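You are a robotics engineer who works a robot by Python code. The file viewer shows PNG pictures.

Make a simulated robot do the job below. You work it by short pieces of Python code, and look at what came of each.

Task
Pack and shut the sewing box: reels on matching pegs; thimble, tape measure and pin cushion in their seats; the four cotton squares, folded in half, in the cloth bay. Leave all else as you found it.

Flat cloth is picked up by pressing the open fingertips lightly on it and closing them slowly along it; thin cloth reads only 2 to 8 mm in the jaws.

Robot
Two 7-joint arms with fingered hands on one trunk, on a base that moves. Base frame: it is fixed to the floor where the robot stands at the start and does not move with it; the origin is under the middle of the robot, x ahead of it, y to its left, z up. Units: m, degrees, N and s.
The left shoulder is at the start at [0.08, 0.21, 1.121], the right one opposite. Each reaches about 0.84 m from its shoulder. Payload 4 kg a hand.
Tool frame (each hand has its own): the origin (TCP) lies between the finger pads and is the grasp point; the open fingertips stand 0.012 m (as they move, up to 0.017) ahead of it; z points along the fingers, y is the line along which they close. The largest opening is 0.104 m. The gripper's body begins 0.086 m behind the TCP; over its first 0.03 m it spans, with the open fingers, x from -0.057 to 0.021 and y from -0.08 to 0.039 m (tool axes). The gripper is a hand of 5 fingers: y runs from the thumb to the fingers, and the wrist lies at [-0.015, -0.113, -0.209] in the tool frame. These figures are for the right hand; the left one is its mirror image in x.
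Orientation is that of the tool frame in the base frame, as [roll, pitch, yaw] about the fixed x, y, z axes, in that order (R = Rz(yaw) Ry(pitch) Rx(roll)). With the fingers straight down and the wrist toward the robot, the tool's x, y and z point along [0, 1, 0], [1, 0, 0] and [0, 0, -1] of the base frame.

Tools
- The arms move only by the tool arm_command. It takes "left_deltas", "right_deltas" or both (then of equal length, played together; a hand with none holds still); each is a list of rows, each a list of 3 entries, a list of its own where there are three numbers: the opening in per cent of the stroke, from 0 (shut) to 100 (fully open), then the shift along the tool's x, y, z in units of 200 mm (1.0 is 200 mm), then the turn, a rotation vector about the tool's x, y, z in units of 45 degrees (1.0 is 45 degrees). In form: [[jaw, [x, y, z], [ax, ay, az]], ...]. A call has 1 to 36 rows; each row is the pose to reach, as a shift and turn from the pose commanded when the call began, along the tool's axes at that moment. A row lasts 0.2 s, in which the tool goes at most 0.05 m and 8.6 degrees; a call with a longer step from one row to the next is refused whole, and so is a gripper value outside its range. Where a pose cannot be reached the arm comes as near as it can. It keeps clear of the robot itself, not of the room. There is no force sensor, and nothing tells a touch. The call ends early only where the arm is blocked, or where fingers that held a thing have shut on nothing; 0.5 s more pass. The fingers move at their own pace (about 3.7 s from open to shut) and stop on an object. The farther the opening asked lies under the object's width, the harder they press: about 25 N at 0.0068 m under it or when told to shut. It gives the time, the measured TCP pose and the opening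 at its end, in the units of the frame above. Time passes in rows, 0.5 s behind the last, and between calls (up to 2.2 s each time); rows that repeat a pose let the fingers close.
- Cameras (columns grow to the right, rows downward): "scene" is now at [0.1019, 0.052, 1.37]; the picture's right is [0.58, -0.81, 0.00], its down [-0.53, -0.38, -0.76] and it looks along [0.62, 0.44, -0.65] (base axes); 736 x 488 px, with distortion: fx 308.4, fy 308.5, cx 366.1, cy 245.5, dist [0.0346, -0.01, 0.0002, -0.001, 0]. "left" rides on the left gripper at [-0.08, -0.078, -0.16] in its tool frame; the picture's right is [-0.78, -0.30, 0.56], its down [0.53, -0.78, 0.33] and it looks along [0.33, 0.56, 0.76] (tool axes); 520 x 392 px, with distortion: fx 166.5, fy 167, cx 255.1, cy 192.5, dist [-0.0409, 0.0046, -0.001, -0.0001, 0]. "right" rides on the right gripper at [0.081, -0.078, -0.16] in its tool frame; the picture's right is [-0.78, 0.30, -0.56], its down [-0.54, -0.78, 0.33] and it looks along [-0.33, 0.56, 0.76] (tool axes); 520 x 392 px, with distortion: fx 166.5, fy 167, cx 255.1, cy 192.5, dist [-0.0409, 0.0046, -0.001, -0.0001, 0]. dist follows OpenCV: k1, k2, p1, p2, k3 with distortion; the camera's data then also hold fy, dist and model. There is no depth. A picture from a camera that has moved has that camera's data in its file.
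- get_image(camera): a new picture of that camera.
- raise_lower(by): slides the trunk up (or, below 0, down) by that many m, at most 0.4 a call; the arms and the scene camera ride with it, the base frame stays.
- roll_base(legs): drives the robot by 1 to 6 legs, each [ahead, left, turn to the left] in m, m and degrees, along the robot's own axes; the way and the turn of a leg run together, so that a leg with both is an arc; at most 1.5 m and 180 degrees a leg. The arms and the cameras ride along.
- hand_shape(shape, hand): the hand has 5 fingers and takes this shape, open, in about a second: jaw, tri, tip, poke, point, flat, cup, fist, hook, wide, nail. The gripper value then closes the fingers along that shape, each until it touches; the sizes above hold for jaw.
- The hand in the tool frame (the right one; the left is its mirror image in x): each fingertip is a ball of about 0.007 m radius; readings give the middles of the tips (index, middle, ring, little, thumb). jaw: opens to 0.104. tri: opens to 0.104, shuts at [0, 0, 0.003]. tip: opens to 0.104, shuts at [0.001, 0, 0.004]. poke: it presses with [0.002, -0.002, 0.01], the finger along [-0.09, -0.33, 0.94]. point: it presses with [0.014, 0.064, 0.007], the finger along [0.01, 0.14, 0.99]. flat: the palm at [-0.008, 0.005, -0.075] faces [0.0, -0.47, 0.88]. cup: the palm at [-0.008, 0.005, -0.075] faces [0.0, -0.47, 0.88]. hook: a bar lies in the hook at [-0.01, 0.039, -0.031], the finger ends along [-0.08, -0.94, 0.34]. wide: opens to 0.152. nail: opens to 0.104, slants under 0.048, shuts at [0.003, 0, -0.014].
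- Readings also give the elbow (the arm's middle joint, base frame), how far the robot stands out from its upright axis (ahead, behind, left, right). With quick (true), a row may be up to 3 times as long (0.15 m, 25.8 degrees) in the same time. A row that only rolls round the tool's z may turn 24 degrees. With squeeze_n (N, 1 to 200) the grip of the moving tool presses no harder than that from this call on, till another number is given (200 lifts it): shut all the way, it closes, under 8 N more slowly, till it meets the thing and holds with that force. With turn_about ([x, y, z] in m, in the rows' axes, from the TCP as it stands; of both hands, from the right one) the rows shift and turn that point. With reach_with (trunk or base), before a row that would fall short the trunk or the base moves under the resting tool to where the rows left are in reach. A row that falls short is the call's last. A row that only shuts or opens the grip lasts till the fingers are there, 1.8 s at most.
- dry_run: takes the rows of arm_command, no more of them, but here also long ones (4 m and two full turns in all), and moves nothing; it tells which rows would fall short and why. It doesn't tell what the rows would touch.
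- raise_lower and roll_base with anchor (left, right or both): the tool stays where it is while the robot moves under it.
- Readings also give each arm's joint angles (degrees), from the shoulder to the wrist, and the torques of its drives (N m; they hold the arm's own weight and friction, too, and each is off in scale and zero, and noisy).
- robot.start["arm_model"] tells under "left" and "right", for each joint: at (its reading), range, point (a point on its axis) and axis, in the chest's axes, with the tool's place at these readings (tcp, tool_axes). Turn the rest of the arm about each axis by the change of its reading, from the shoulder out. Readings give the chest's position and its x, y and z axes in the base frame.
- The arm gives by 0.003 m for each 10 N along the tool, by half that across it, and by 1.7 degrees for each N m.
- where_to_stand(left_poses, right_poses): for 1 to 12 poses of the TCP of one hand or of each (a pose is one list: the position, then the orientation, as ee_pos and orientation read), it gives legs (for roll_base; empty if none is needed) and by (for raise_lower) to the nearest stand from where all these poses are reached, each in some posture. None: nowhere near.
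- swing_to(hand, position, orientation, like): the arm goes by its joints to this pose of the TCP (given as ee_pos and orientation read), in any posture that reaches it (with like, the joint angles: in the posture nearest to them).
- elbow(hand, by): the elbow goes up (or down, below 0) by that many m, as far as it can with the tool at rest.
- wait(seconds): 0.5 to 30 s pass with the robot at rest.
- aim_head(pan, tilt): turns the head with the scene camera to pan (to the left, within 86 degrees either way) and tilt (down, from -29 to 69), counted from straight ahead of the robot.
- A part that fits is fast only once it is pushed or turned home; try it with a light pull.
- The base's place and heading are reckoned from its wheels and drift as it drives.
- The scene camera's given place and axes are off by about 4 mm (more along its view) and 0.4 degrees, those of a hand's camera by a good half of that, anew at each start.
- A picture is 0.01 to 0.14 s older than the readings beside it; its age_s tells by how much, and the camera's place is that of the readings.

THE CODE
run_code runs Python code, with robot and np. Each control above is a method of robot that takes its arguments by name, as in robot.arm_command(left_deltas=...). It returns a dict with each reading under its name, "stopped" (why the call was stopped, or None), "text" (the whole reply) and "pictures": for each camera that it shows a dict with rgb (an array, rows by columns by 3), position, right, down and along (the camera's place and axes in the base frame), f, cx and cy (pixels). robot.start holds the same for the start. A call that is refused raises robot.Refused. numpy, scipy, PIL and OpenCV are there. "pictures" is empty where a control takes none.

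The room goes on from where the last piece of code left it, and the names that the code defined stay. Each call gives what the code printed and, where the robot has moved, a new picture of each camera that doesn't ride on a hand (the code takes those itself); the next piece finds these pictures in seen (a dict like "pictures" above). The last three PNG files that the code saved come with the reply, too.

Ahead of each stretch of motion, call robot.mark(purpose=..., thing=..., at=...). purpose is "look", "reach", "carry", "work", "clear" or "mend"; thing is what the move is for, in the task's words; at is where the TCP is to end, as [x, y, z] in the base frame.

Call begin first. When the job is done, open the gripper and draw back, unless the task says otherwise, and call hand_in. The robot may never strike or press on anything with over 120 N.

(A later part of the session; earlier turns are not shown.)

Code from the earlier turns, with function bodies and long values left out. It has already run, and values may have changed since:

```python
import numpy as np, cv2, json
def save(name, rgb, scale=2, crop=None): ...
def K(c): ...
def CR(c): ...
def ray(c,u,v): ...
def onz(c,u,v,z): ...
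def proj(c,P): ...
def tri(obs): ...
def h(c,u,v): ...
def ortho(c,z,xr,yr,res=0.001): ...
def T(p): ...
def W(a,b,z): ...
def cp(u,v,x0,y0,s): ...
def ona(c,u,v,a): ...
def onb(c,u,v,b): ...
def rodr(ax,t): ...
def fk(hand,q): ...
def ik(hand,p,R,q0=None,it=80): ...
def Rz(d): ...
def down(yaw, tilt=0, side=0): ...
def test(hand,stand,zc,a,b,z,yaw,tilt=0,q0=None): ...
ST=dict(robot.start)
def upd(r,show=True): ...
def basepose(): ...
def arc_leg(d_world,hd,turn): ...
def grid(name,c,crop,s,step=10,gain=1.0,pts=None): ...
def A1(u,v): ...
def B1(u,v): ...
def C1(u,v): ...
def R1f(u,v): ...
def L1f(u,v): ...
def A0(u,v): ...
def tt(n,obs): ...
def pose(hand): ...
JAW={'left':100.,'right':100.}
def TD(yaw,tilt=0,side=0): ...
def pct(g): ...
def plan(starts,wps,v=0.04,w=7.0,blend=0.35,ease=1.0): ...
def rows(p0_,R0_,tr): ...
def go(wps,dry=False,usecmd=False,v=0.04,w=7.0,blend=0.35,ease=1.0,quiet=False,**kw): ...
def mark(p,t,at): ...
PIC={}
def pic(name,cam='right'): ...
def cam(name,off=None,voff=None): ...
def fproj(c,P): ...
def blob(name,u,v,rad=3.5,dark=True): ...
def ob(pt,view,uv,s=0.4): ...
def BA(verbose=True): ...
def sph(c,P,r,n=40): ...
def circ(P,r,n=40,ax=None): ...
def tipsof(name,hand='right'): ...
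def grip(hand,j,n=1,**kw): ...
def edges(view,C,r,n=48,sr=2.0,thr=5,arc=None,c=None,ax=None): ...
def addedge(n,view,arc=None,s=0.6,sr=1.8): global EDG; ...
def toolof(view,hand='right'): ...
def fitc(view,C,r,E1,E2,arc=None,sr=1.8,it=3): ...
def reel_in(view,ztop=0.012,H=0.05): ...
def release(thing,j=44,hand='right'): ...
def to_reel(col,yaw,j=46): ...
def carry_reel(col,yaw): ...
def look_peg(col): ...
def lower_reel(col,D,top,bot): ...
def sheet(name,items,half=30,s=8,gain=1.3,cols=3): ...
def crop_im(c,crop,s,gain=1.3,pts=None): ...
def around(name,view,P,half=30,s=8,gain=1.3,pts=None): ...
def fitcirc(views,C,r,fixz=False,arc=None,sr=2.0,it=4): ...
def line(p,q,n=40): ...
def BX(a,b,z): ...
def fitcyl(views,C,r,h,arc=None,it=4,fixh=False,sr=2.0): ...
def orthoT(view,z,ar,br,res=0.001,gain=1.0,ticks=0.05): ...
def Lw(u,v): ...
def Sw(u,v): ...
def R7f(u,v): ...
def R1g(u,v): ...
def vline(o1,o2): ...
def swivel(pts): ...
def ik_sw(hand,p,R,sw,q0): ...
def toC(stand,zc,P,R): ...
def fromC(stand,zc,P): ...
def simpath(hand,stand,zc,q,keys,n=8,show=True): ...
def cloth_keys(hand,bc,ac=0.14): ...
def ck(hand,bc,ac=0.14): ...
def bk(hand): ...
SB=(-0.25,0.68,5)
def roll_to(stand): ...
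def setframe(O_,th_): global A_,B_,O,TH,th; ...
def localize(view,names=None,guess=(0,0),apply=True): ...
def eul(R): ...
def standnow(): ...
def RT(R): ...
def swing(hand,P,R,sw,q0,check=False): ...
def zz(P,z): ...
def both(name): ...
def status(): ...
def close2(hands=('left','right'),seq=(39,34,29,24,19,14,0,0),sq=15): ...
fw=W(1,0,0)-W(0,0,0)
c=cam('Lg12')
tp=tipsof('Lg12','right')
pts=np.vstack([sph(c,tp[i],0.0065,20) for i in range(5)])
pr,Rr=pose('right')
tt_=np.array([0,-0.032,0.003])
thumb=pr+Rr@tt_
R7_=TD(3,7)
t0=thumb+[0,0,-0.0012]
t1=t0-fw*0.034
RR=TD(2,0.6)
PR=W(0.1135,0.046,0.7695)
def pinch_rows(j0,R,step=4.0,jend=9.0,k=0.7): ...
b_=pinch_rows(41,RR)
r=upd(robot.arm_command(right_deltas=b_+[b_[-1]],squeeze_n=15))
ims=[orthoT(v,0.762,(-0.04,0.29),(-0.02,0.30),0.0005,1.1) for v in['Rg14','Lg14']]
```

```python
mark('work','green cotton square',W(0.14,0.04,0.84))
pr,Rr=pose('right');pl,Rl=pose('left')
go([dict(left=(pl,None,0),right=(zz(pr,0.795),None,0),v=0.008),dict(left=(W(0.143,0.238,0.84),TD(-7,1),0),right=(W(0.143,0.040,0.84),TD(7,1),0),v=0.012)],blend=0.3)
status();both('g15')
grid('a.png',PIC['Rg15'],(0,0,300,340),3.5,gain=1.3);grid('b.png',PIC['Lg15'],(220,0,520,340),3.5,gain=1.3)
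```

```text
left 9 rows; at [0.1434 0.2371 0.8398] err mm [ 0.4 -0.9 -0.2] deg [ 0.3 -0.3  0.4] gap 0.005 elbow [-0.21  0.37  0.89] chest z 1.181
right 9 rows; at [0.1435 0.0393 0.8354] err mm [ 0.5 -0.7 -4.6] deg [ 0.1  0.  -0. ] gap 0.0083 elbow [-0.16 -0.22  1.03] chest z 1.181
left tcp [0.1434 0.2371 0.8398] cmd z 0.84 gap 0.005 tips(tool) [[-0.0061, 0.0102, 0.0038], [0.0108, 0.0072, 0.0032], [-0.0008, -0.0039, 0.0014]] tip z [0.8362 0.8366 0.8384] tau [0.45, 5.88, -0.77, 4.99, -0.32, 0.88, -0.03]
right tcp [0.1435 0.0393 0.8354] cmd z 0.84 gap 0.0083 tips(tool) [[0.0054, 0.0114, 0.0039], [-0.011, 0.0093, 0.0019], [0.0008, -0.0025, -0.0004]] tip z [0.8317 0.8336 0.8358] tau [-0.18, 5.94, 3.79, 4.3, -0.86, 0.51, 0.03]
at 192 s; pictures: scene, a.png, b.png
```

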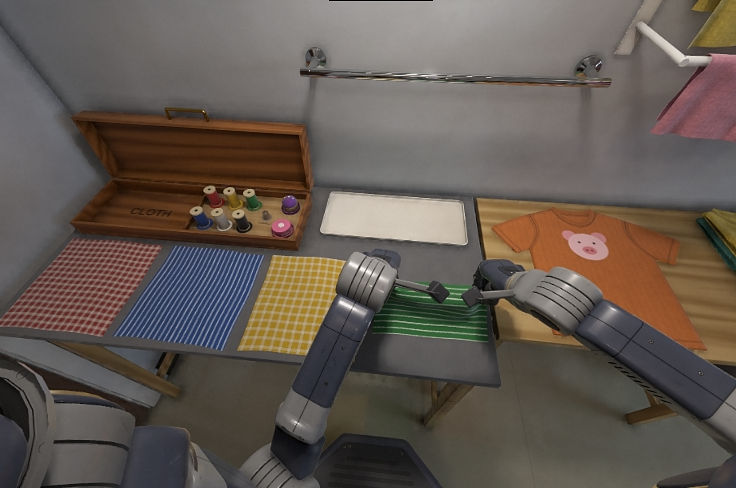

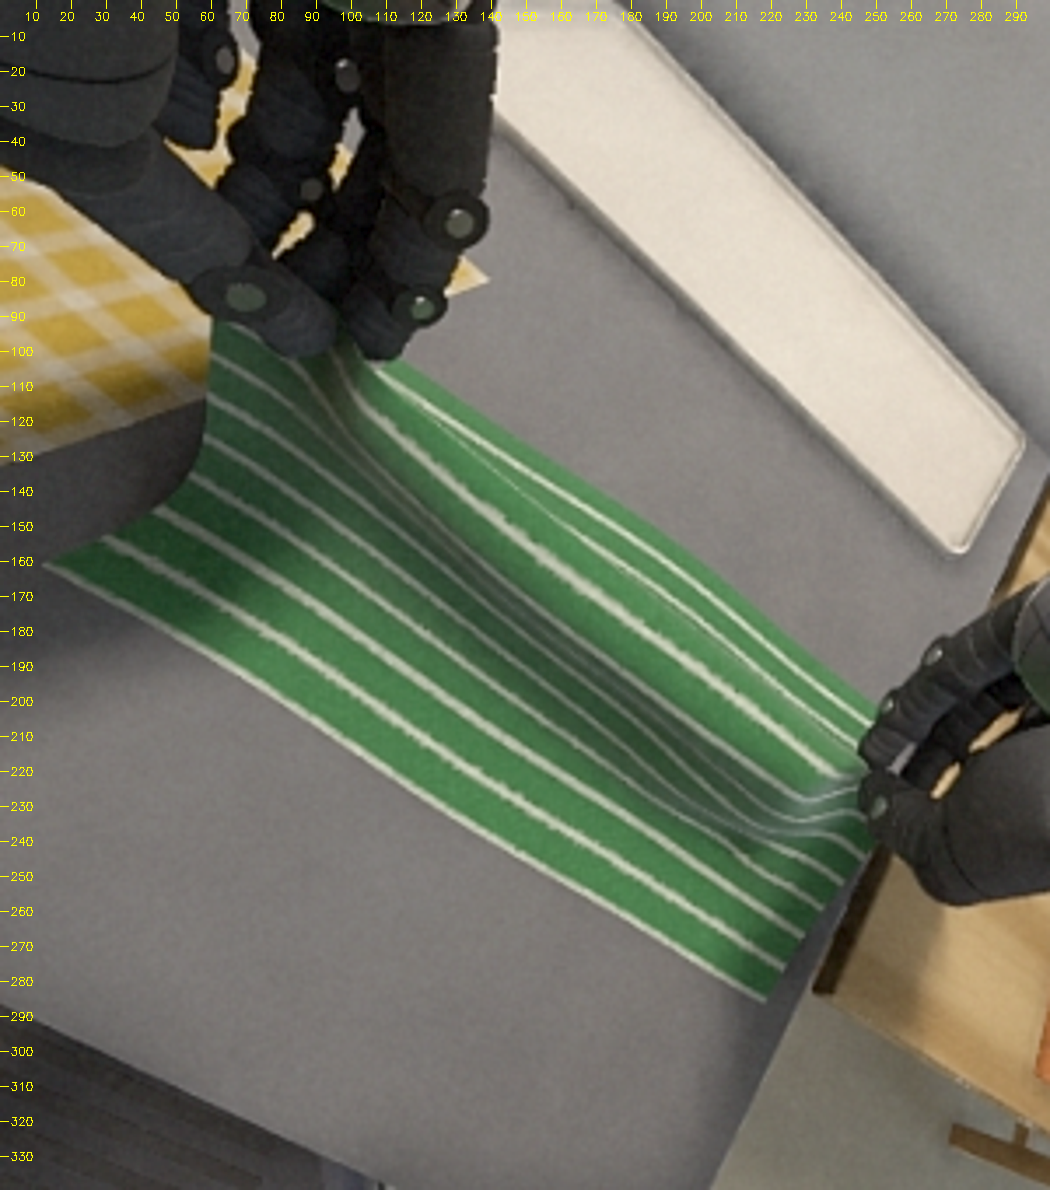

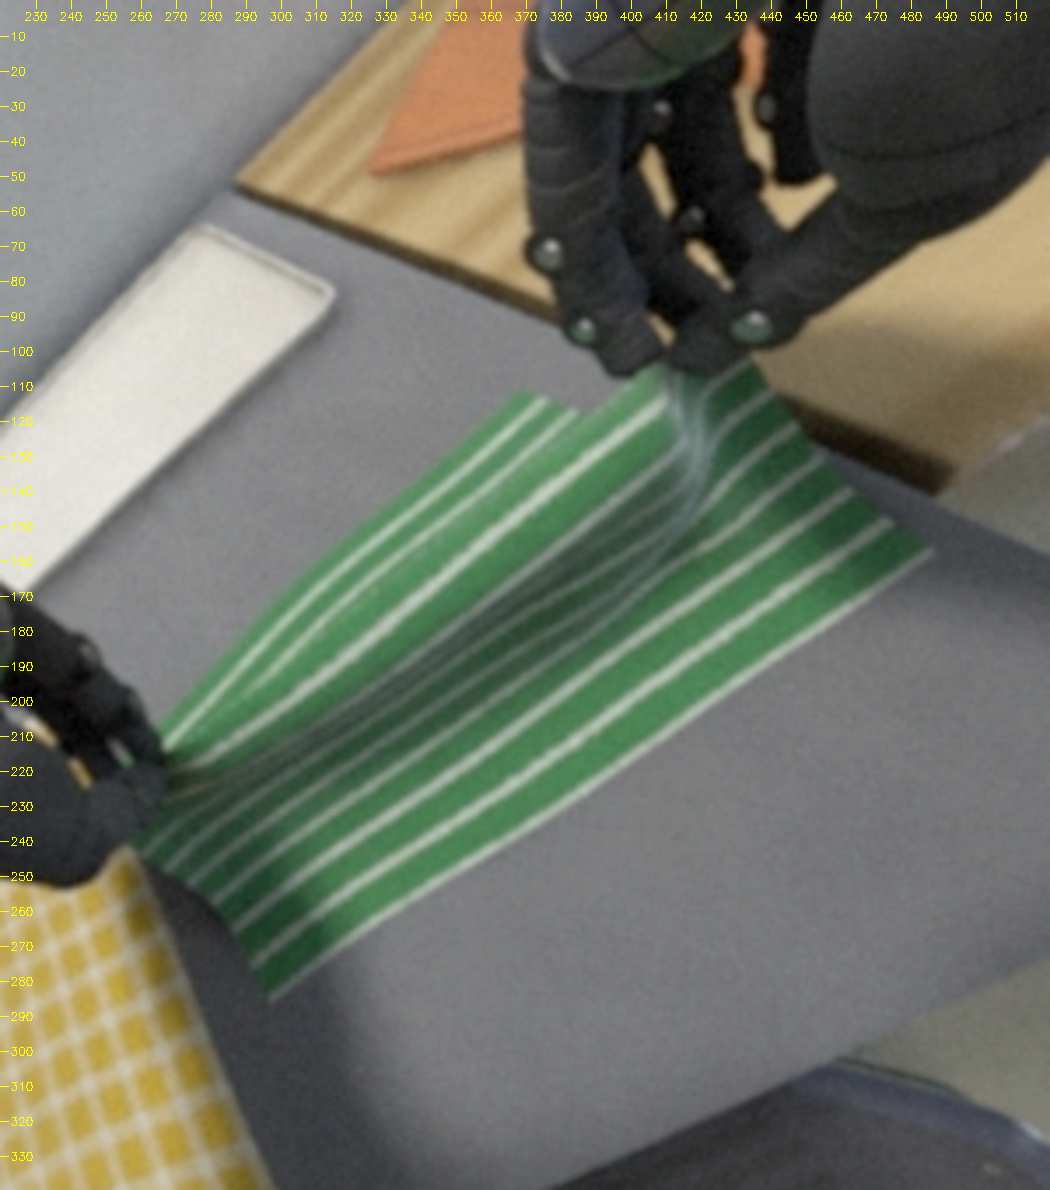

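```python
mark('carry','green cotton square',W(0.42,0.824,0.80))
go([dict(left=(W(0.135,0.239,0.912),TD(-7,8),0),right=(W(0.135,0.039,0.912),TD(7,8),0))],v=0.02)
both('g16')
grid('a.png',PIC['Rg16'],(0,0,300,340),3,gain=1.3)
if ST['left_finger_gap']>0.002 and ST['right_finger_gap']>0.002:
    roll_to(SB)
    both('g17');status()
    localize('Sg17',apply=False)
    save('b.png',PIC['Sg17']['rgb'],2)
    print(ST['left_joint angles'],ST['right_joint angles'],T(ST['left_elbow']),T(ST['right_elbow']))
```

```text
left 5 rows; at [0.1349 0.2389 0.9124] err mm [-0.1 -0.1  0.4] deg [-0.3  0.2 -0.1] gap 0.005 elbow [-0.21  0.35  0.9 ] chest z 1.1798
right 5 rows; at [0.1354 0.0379 0.9124] err mm [ 0.4 -1.1  0.4] deg [ 0.5 -0.2  0.1] gap 0.0083 elbow [-0.17 -0.24  1.05] chest z 1.1798
leg [0.06783245371808014, 0.43922333086334614, 4.58142408283636]
base [-0.2515  0.6753  0.    ] 5.518575917163641
left tcp [0.1781 0.7151 0.9121] cmd z 0.912 gap 0.005 tips(tool) [[-0.0061, 0.0102, 0.0038], [0.0108, 0.0072, 0.0032], [-0.0008, -0.0039, 0.0014]] tip z [0.9098 0.91   0.9101] tau [0.23, 6.02, -0.96, 4.81, -0.38, 0.95, 0.09]
right tcp [0.1963 0.5155 0.9118] cmd z 0.912 gap 0.0083 tips(tool) [[0.0054, 0.0114, 0.0039], [-0.011, 0.0093, 0.0019], [0.0008, -0.0025, -0.0004]] tip z [0.9094 0.9112 0.9119] tau [0.61, 6.06, 3.47, 3.48, -0.85, 0.79, -0.07]
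shift px (np.float64(-0.5), np.float64(0.0)) dth 0.11 res mm [ 0.2 -0.   0.3 -0.1 -0.2  0.1 -2.3  3.8  0.5 -0.6 -0.1 -0.3  0.   0.1]
[-76.3, 21.5, 42.0, 115.4, -30.7, -86.1, 12.7] [75.8, 63.7, -99.7, 128.2, 30.5, -68.3, 49.7] [-0.1734  0.798   0.895 ] [-0.0811  0.2131  1.05  ]
at 197 s; pictures: scene, a.png, b.png
```

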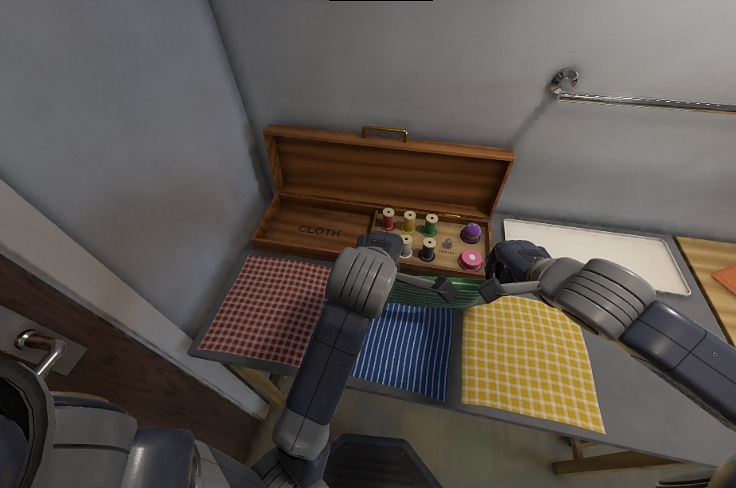

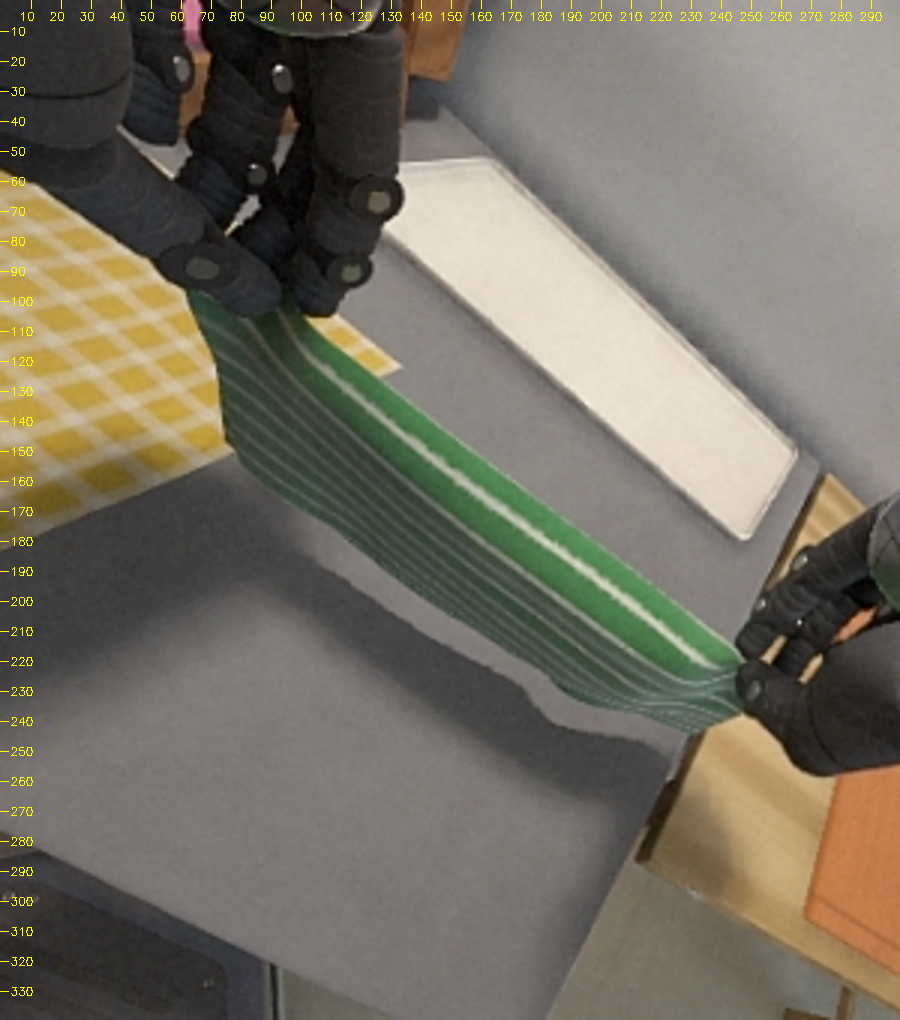

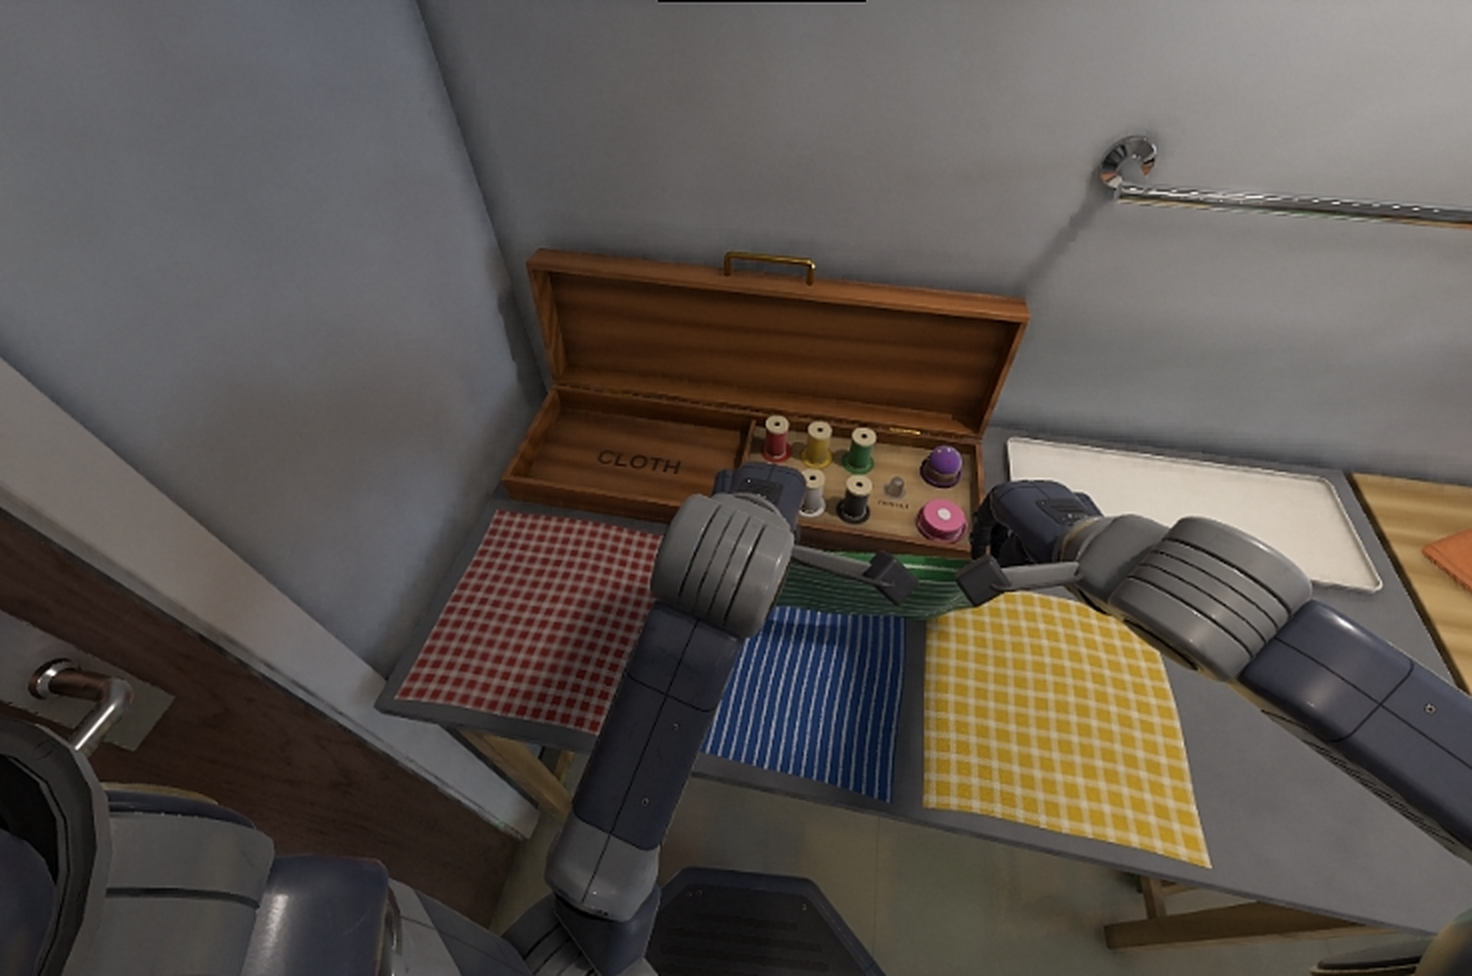

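```python
localize('Sg17',names=['red','yellow','green','white','black','tape'])
save('a.png',np.vstack([orthoT('Sg17',0.804,(0.25,0.52),(0.72,1.12),0.0004,1.5,0.02),orthoT('Sg17',0.768,(0.25,0.52),(0.72,1.12),0.0004,1.5,0.02)]),1)
def HP(a,bc,z,tilt,d=0.2,yaw=7,j=0,rot=0.7,**kw):
    s,c_=np.sin(np.radians(rot)),np.cos(np.radians(rot))
    return dict(left=(W(a-s*d/2*-1*-1,bc+c_*d/2,z),TD(-yaw-rot,tilt),j),right=(W(a+s*d/2*-1*-1,bc-c_*d/2,z),TD(yaw-rot,tilt),j),**kw)
def HP(a,bc,z,tilt,d=0.2,yaw=7,j=0,**kw):
    k=0.0127*d/2
    return dict(left=(W(a+k,bc+d/2,z),TD(-yaw-0.7,tilt),j),right=(W(a-k,bc-d/2,z),TD(yaw-0.7,tilt),j),**kw)
def simgo(wps,n=6):
    st,zc=standnow()
    for h_ in('left','right'):
        if not any(h_ in w_ for w_ in wps): continue
        p,R=pose(h_);keys=[(T(p),RT(R))]
        for w_ in wps:
            if h_ in w_: keys.append((T(w_[h_][0]),RT(w_[h_][1]) if w_[h_][1] is not None else keys[-1][1]))
        simpath(h_,st,zc,np.array(ST[h_+'_joint angles']),keys,n)
wps=[HP(0.2,0.922,0.905,10),HP(0.33,0.922,0.885,10),HP(0.40,0.922,0.83,10),HP(0.425,0.922,0.805,10)]
simgo(wps);go(wps,dry=True)
print('handle',onb(cam('Sg17'),*cp(50,678,0,0,2),1.14),onb(cam('Sg17'),*cp(118,690,0,0,2),1.09),T(tri([(cam('Sg17'),*cp(118,690,0,0,2)),(cam('Sg17'),*cp(119,690,0,0,2))])[0]))
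```

```text
shift px (np.float64(-0.5), np.float64(0.0)) dth 0.12 res mm [ 0.   0.1  0.2  0.  -0.3  0.2  0.4 -0.5 -0.2 -0.2 -0.1  0.3]
drift at box mm [ 0.1 -0.8  0. ] base [-0.2514  0.6758  0.    ] 5.4
   l [0.201 1.022 0.905] q [-20.  31.  60. 110.  12. -97. -52.] e 0.0001 elb [-0.06  0.84  0.92] wr [0.06 1.06 1.09] sw -27 minz 0.92 maxb 0.84
   l [0.331 1.022 0.885] q [-14.  45.  52.  82.   1. -80. -52.] e 0.0001 elb [0.01 0.84 0.96] wr [0.19 1.06 1.07] sw -35 minz 0.92 maxb 0.84
   l [0.401 1.022 0.83 ] q [ -9.  50.  51.  58.  -0. -63. -54.] e 0.0001 elb [0.03 0.86 0.98] wr [0.26 1.06 1.02] sw -39 minz 0.96 maxb 0.86
   l [0.426 1.022 0.805] q [ -5.  53.  50.  46.  -1. -55. -55.] e 0.0 elb [0.04 0.88 0.99] wr [0.28 1.06 0.99] sw -41 minz 0.98 maxb 0.88
   r [0.199 0.822 0.905] q [ -5.  59. -78.  92.  12. -98.  82.] e 0.0002 elb [0.1  0.5  1.02] wr [0.05 0.79 1.09] sw -60 minz 1.01 maxb 0.5
   r [0.329 0.822 0.885] q [ -4.  64. -75.  68.  16. -76.  72.] e 0.0001 elb [0.11 0.5  1.04] wr [0.18 0.79 1.07] sw -63 minz 1.03 maxb 0.5
   r [0.399 0.822 0.83 ] q [-10.  64. -74.  44.  18. -58.  68.] e 0.0001 elb [0.11 0.53 1.05] wr [0.25 0.79 1.02] sw -65 minz 1.04 maxb 0.53
   r [0.424 0.822 0.805] q [-15.  65. -73.  31.  20. -49.  66.] e 0.0001 elb [0.11 0.55 1.05] wr [0.28 0.79 0.99] sw -67 minz 1.05 maxb 0.55
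16 rows; every row is in reach
left fingertips at the last pose, as now bent (base frame): [[0.496, 1.206, 0.803], [0.49, 1.222, 0.803], [0.484, 1.238, 0.806], [0.481, 1.253, 0.818], [0.481, 1.208, 0.803]]
right fingertips at the last pose, as now bent (base frame): [[0.549, 1.028, 0.803], [0.554, 1.012, 0.805], [0.557, 0.994, 0.806], [0.563, 0.982, 0.818], [0.538, 1.018, 0.805]]
handle [-0.0741  1.14    1.0314] [-0.0742  1.09    1.0343] [-0.1467  0.6928  1.4122]
at 197 s; pictures: scene, a.png
```

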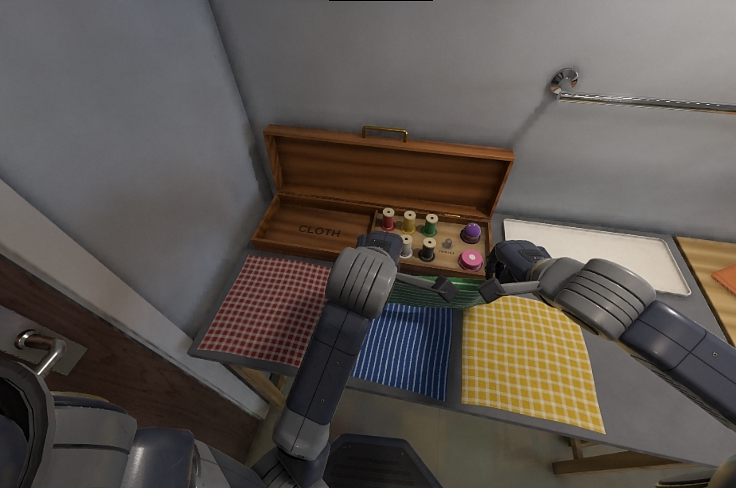

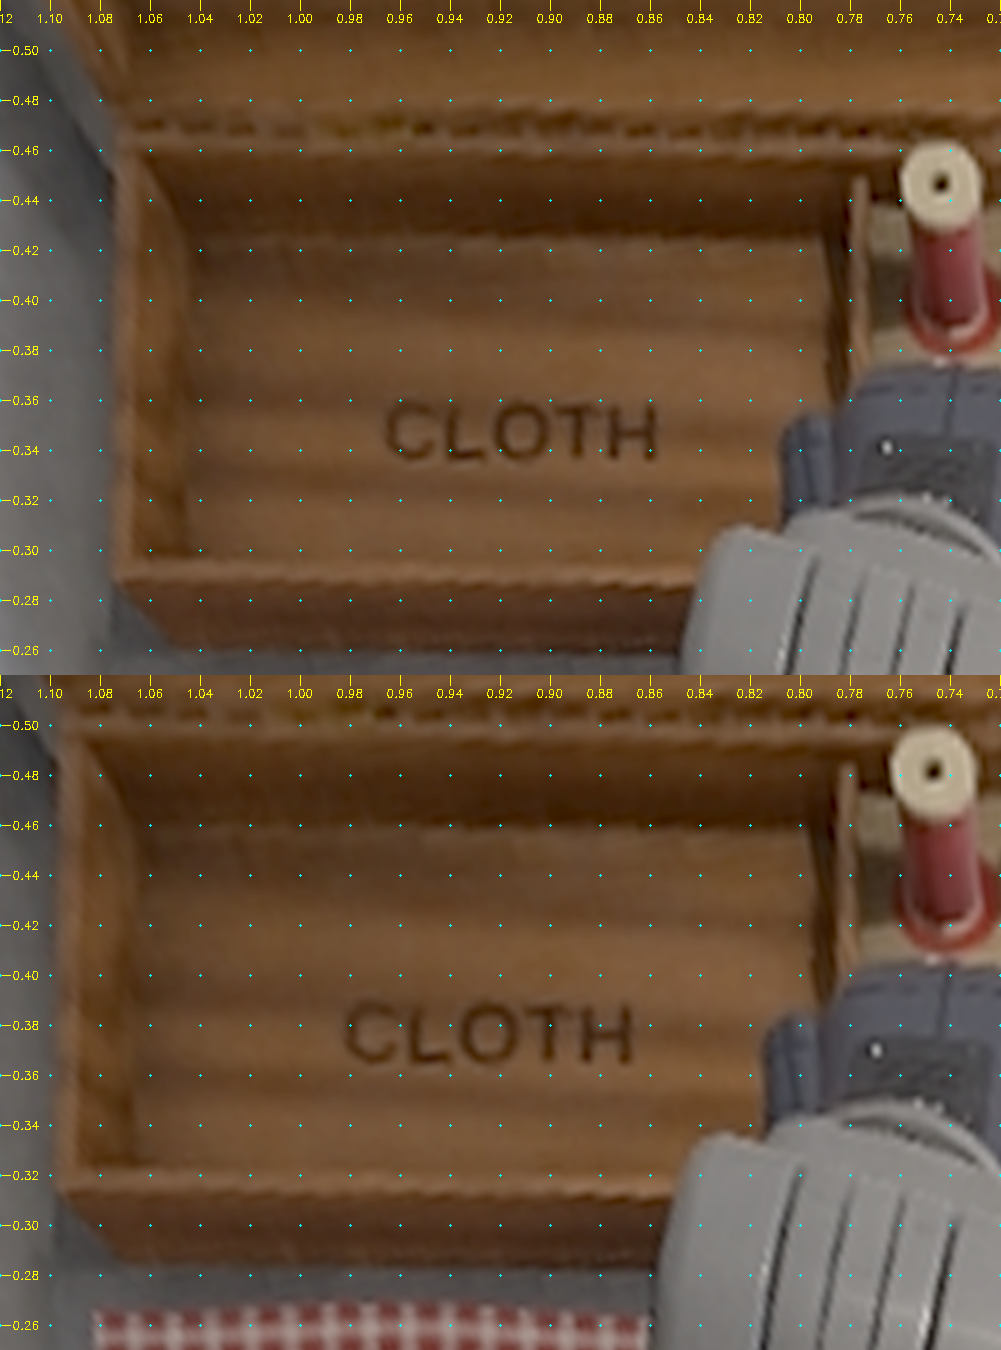

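```python
def HP(a,bc,z,tilt,d=0.2,yl=-4.5,yr=9,j=0,**kw):
    k=0.0127*d/2
    return dict(left=(W(a+k,bc+d/2,z),TD(yl,tilt),j),right=(W(a-k,bc-d/2,z),TD(yr,tilt),j),**kw)
BC=0.9235
mark('carry','green cotton square',W(0.425,BC-0.1,0.805))
go([HP(0.21,0.88,0.91,10),HP(0.25,BC,0.905,10,v=0.025),HP(0.345,BC,0.89,11,v=0.02)],v=0.035)
status();both('g18')
grid('a.png',PIC['Rg18'],(0,0,320,340),3.3,gain=1.4);grid('b.png',PIC['Lg18'],(200,0,520,340),3.3,gain=1.4)
grid('c.png',PIC['Sg18'],(180,110,520,380),4,gain=1.4)
```

```text
left 16 rows; at [0.3456 1.0237 0.89  ] err mm [-0.6  0.2  0. ] deg [ 0.1 -0.2 -0.1] gap 0.005 elbow [0.01 0.84 0.96] chest z 1.18
right 16 rows; at [0.3435 0.8238 0.8894] err mm [-0.2  0.3 -0.6] deg [ 0.3 -0.2 -0.1] gap 0.0083 elbow [0.12 0.5  1.05] chest z 1.18
left tcp [0.3456 1.0237 0.89  ] cmd z 0.89 gap 0.005 tips(tool) [[-0.0061, 0.0102, 0.0038], [0.0108, 0.0072, 0.0032], [-0.0012, -0.0046, 0.0004]] tip z [0.8882 0.8882 0.8887] tau [0.38, 11.44, -2.45, 4.85, 0.63, 0.78, 0.02]
right tcp [0.3435 0.8238 0.8894] cmd z 0.89 gap 0.0083 tips(tool) [[0.0054, 0.0114, 0.0039], [-0.011, 0.0093, 0.0019], [0.0008, -0.0025, -0.0004]] tip z [0.8877 0.8893 0.8893] tau [0.42, 11.73, 3.9, 3.81, -0.98, 0.23, -0.08]
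at 202 s; pictures: scene, a.png, b.png, c.png
```

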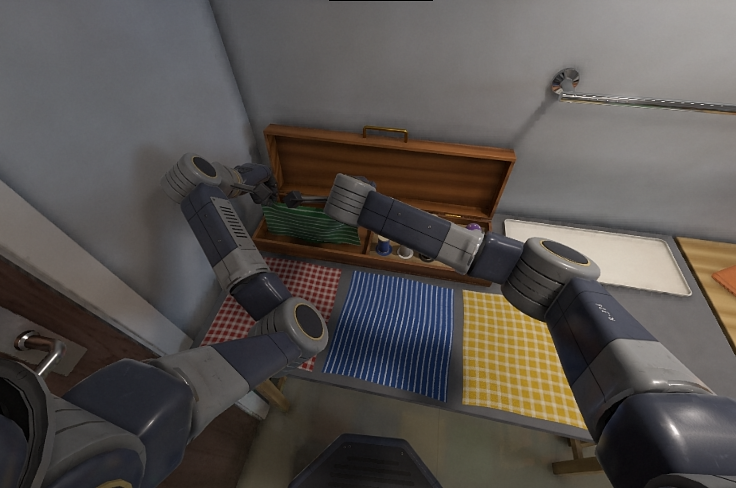

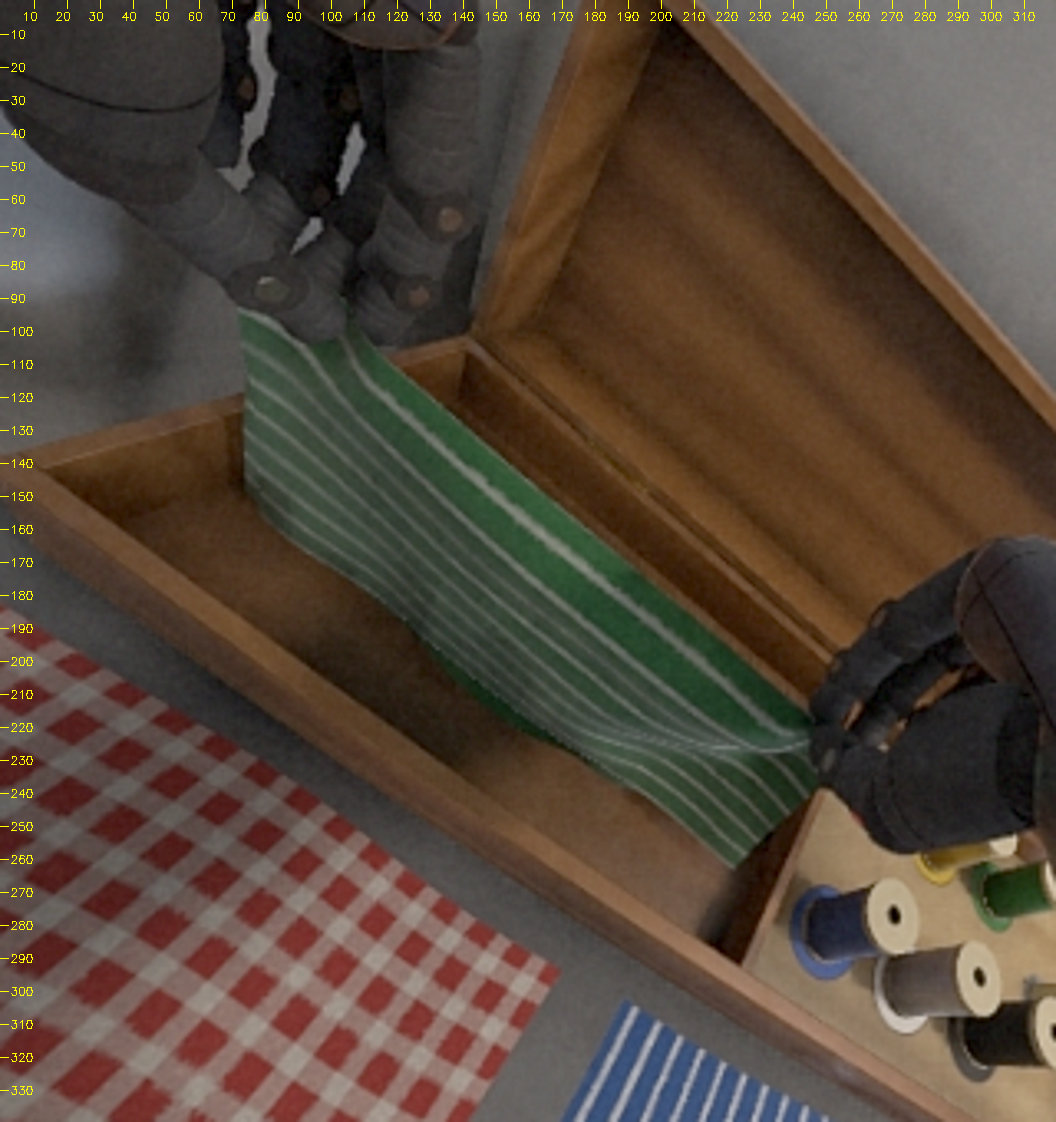

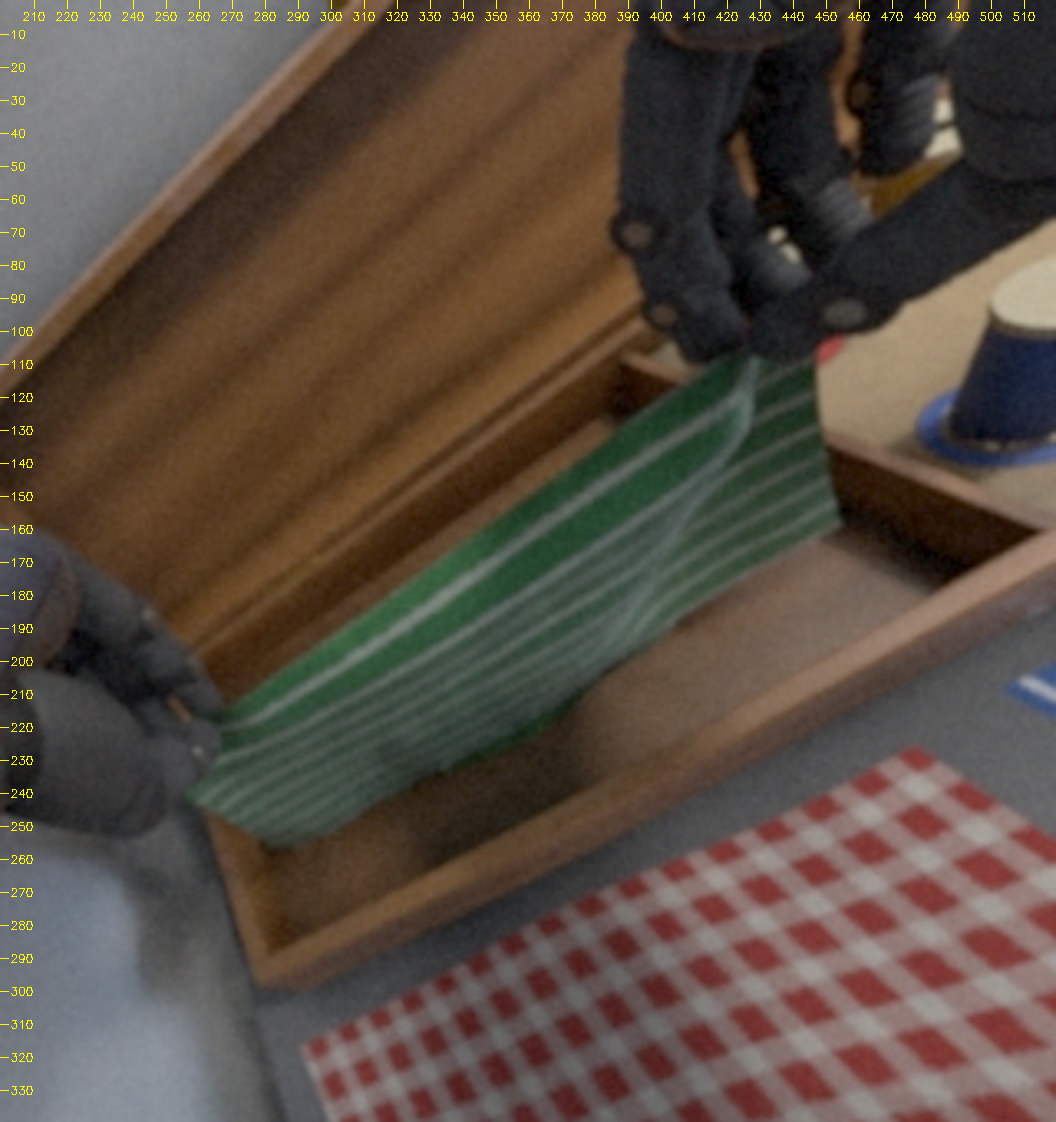

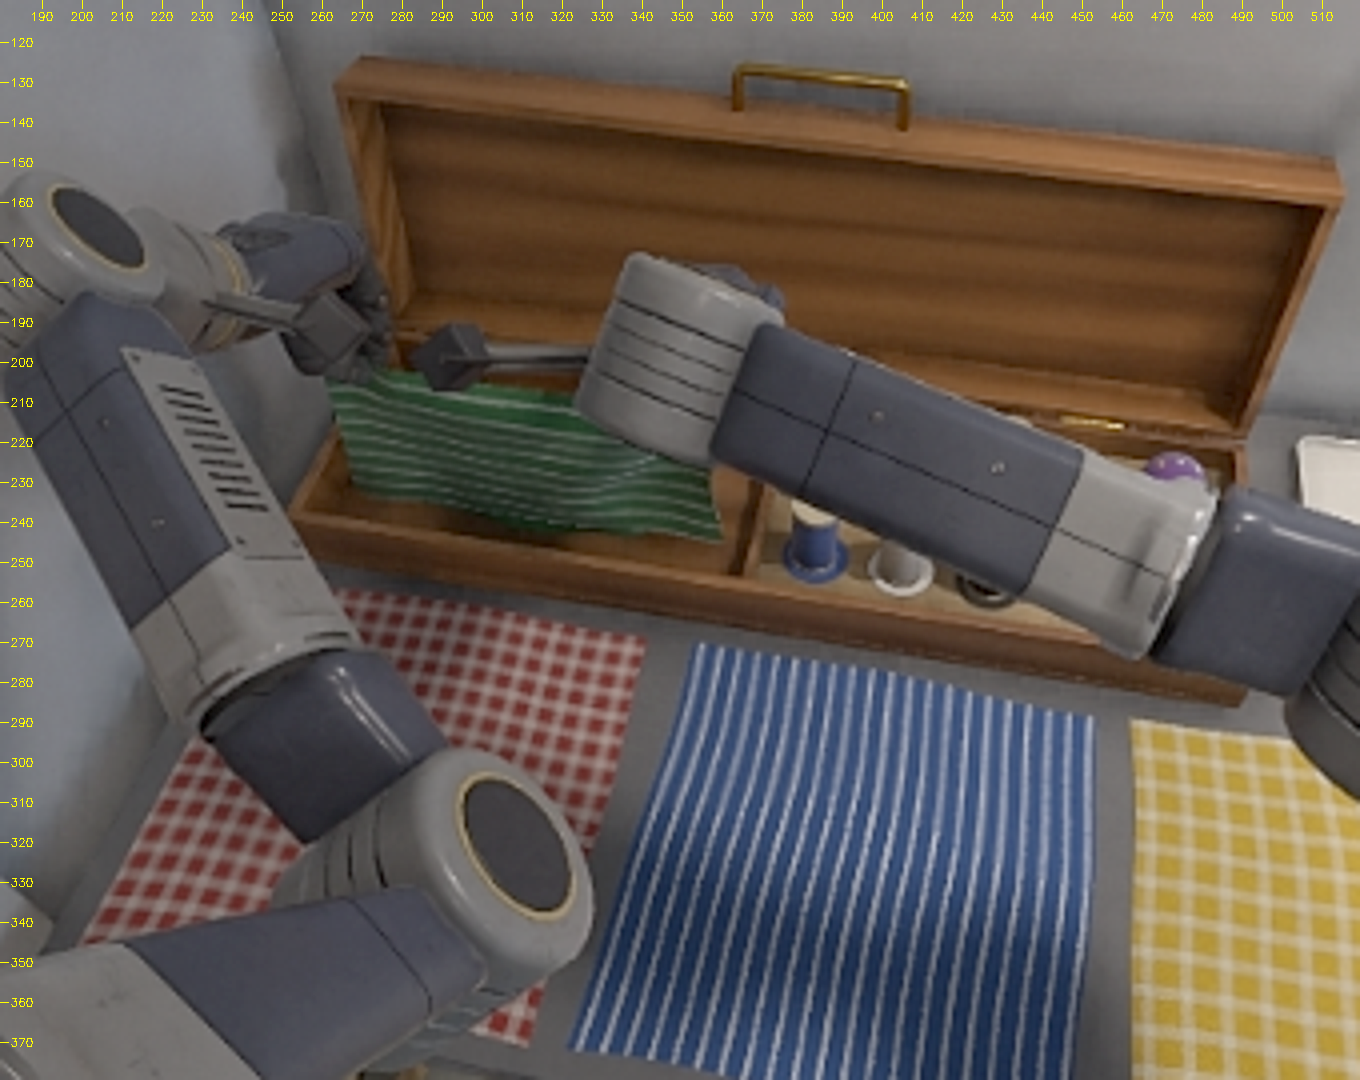

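```python
def Ra(u,v): return (cam('Rg18'),*cp(u,v,0,0,3.3))
def La(u,v): return (cam('Lg18'),*cp(u,v,200,0,3.3))
def Sa(u,v): return (cam('Sg18'),*cp(u,v,180,110,4))
tt('right low',[Ra(735,868),La(842,524),Sa(722,540)])
tt('left low',[Ra(247,488),La(283,847),Sa(352,484)])
tt('left top',[Ra(240,310),La(188,797),Sa(330,385)])
tt('mid low',[Ra(490,712),La(520,735),Sa(545,531)]);
```

```text
right low [0.3299 0.8006 0.7914] [0.0007, 0.0006, 0.0004]
left low [0.3385 1.0506 0.7861] [0.0007, 0.0028, 0.003]
left top [0.3336 1.0386 0.8807] [0.0017, 0.0028, 0.0029]
mid low [0.3394 0.9282 0.7577] [0.0027, 0.0013, 0.0037]
at 202 s; pictures: none, as the robot has not moved
```

```python
go([HP(0.313,BC,0.897,11,v=0.012),HP(0.318,BC,0.888,11,n=1.5),HP(0.345,BC,0.868,11,v=0.013),HP(0.392,BC,0.836,11,v=0.016),HP(0.425,BC,0.806,11,v=0.014)],blend=0.25)
status();both('g19')
grid('a.png',PIC['Rg19'],(0,0,320,340),3.3,gain=1.5);grid('b.png',PIC['Lg19'],(200,0,520,340),3.3,gain=1.5)
grid('c.png',PIC['Sg19'],(220,130,420,290),6,gain=1.5)
```

```text
left 15 rows; at [0.4268 1.0237 0.8059] err mm [ 0.5  0.2 -0.1] deg [-0.1  0.3  0.1] gap 0.005 elbow [0.03 0.87 0.98] chest z 1.1799
right 15 rows; at [0.4246 0.8238 0.8062] err mm [0.8 0.3 0.2] deg [ 0.   0.3 -0. ] gap 0.0083 elbow [0.11 0.54 1.05] chest z 1.1799
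left tcp [0.4268 1.0237 0.8059] cmd z 0.806 gap 0.005 tips(tool) [[-0.0061, 0.0102, 0.0038], [0.0108, 0.0072, 0.0032], [-0.0012, -0.0046, 0.0004]] tip z [0.8041 0.8042 0.8046] tau [0.36, 14.04, -2.03, 5.24, 0.61, 0.87, 0.01]
right tcp [0.4246 0.8238 0.8062] cmd z 0.806 gap 0.0083 tips(tool) [[0.0054, 0.0114, 0.0039], [-0.011, 0.0093, 0.0019], [0.0008, -0.0025, -0.0004]] tip z [0.8046 0.8061 0.8061] tau [-0.05, 13.15, 2.27, 3.2, -0.9, 0.52, 0.01]
at 206 s; pictures: scene, a.png, b.png, c.png
```

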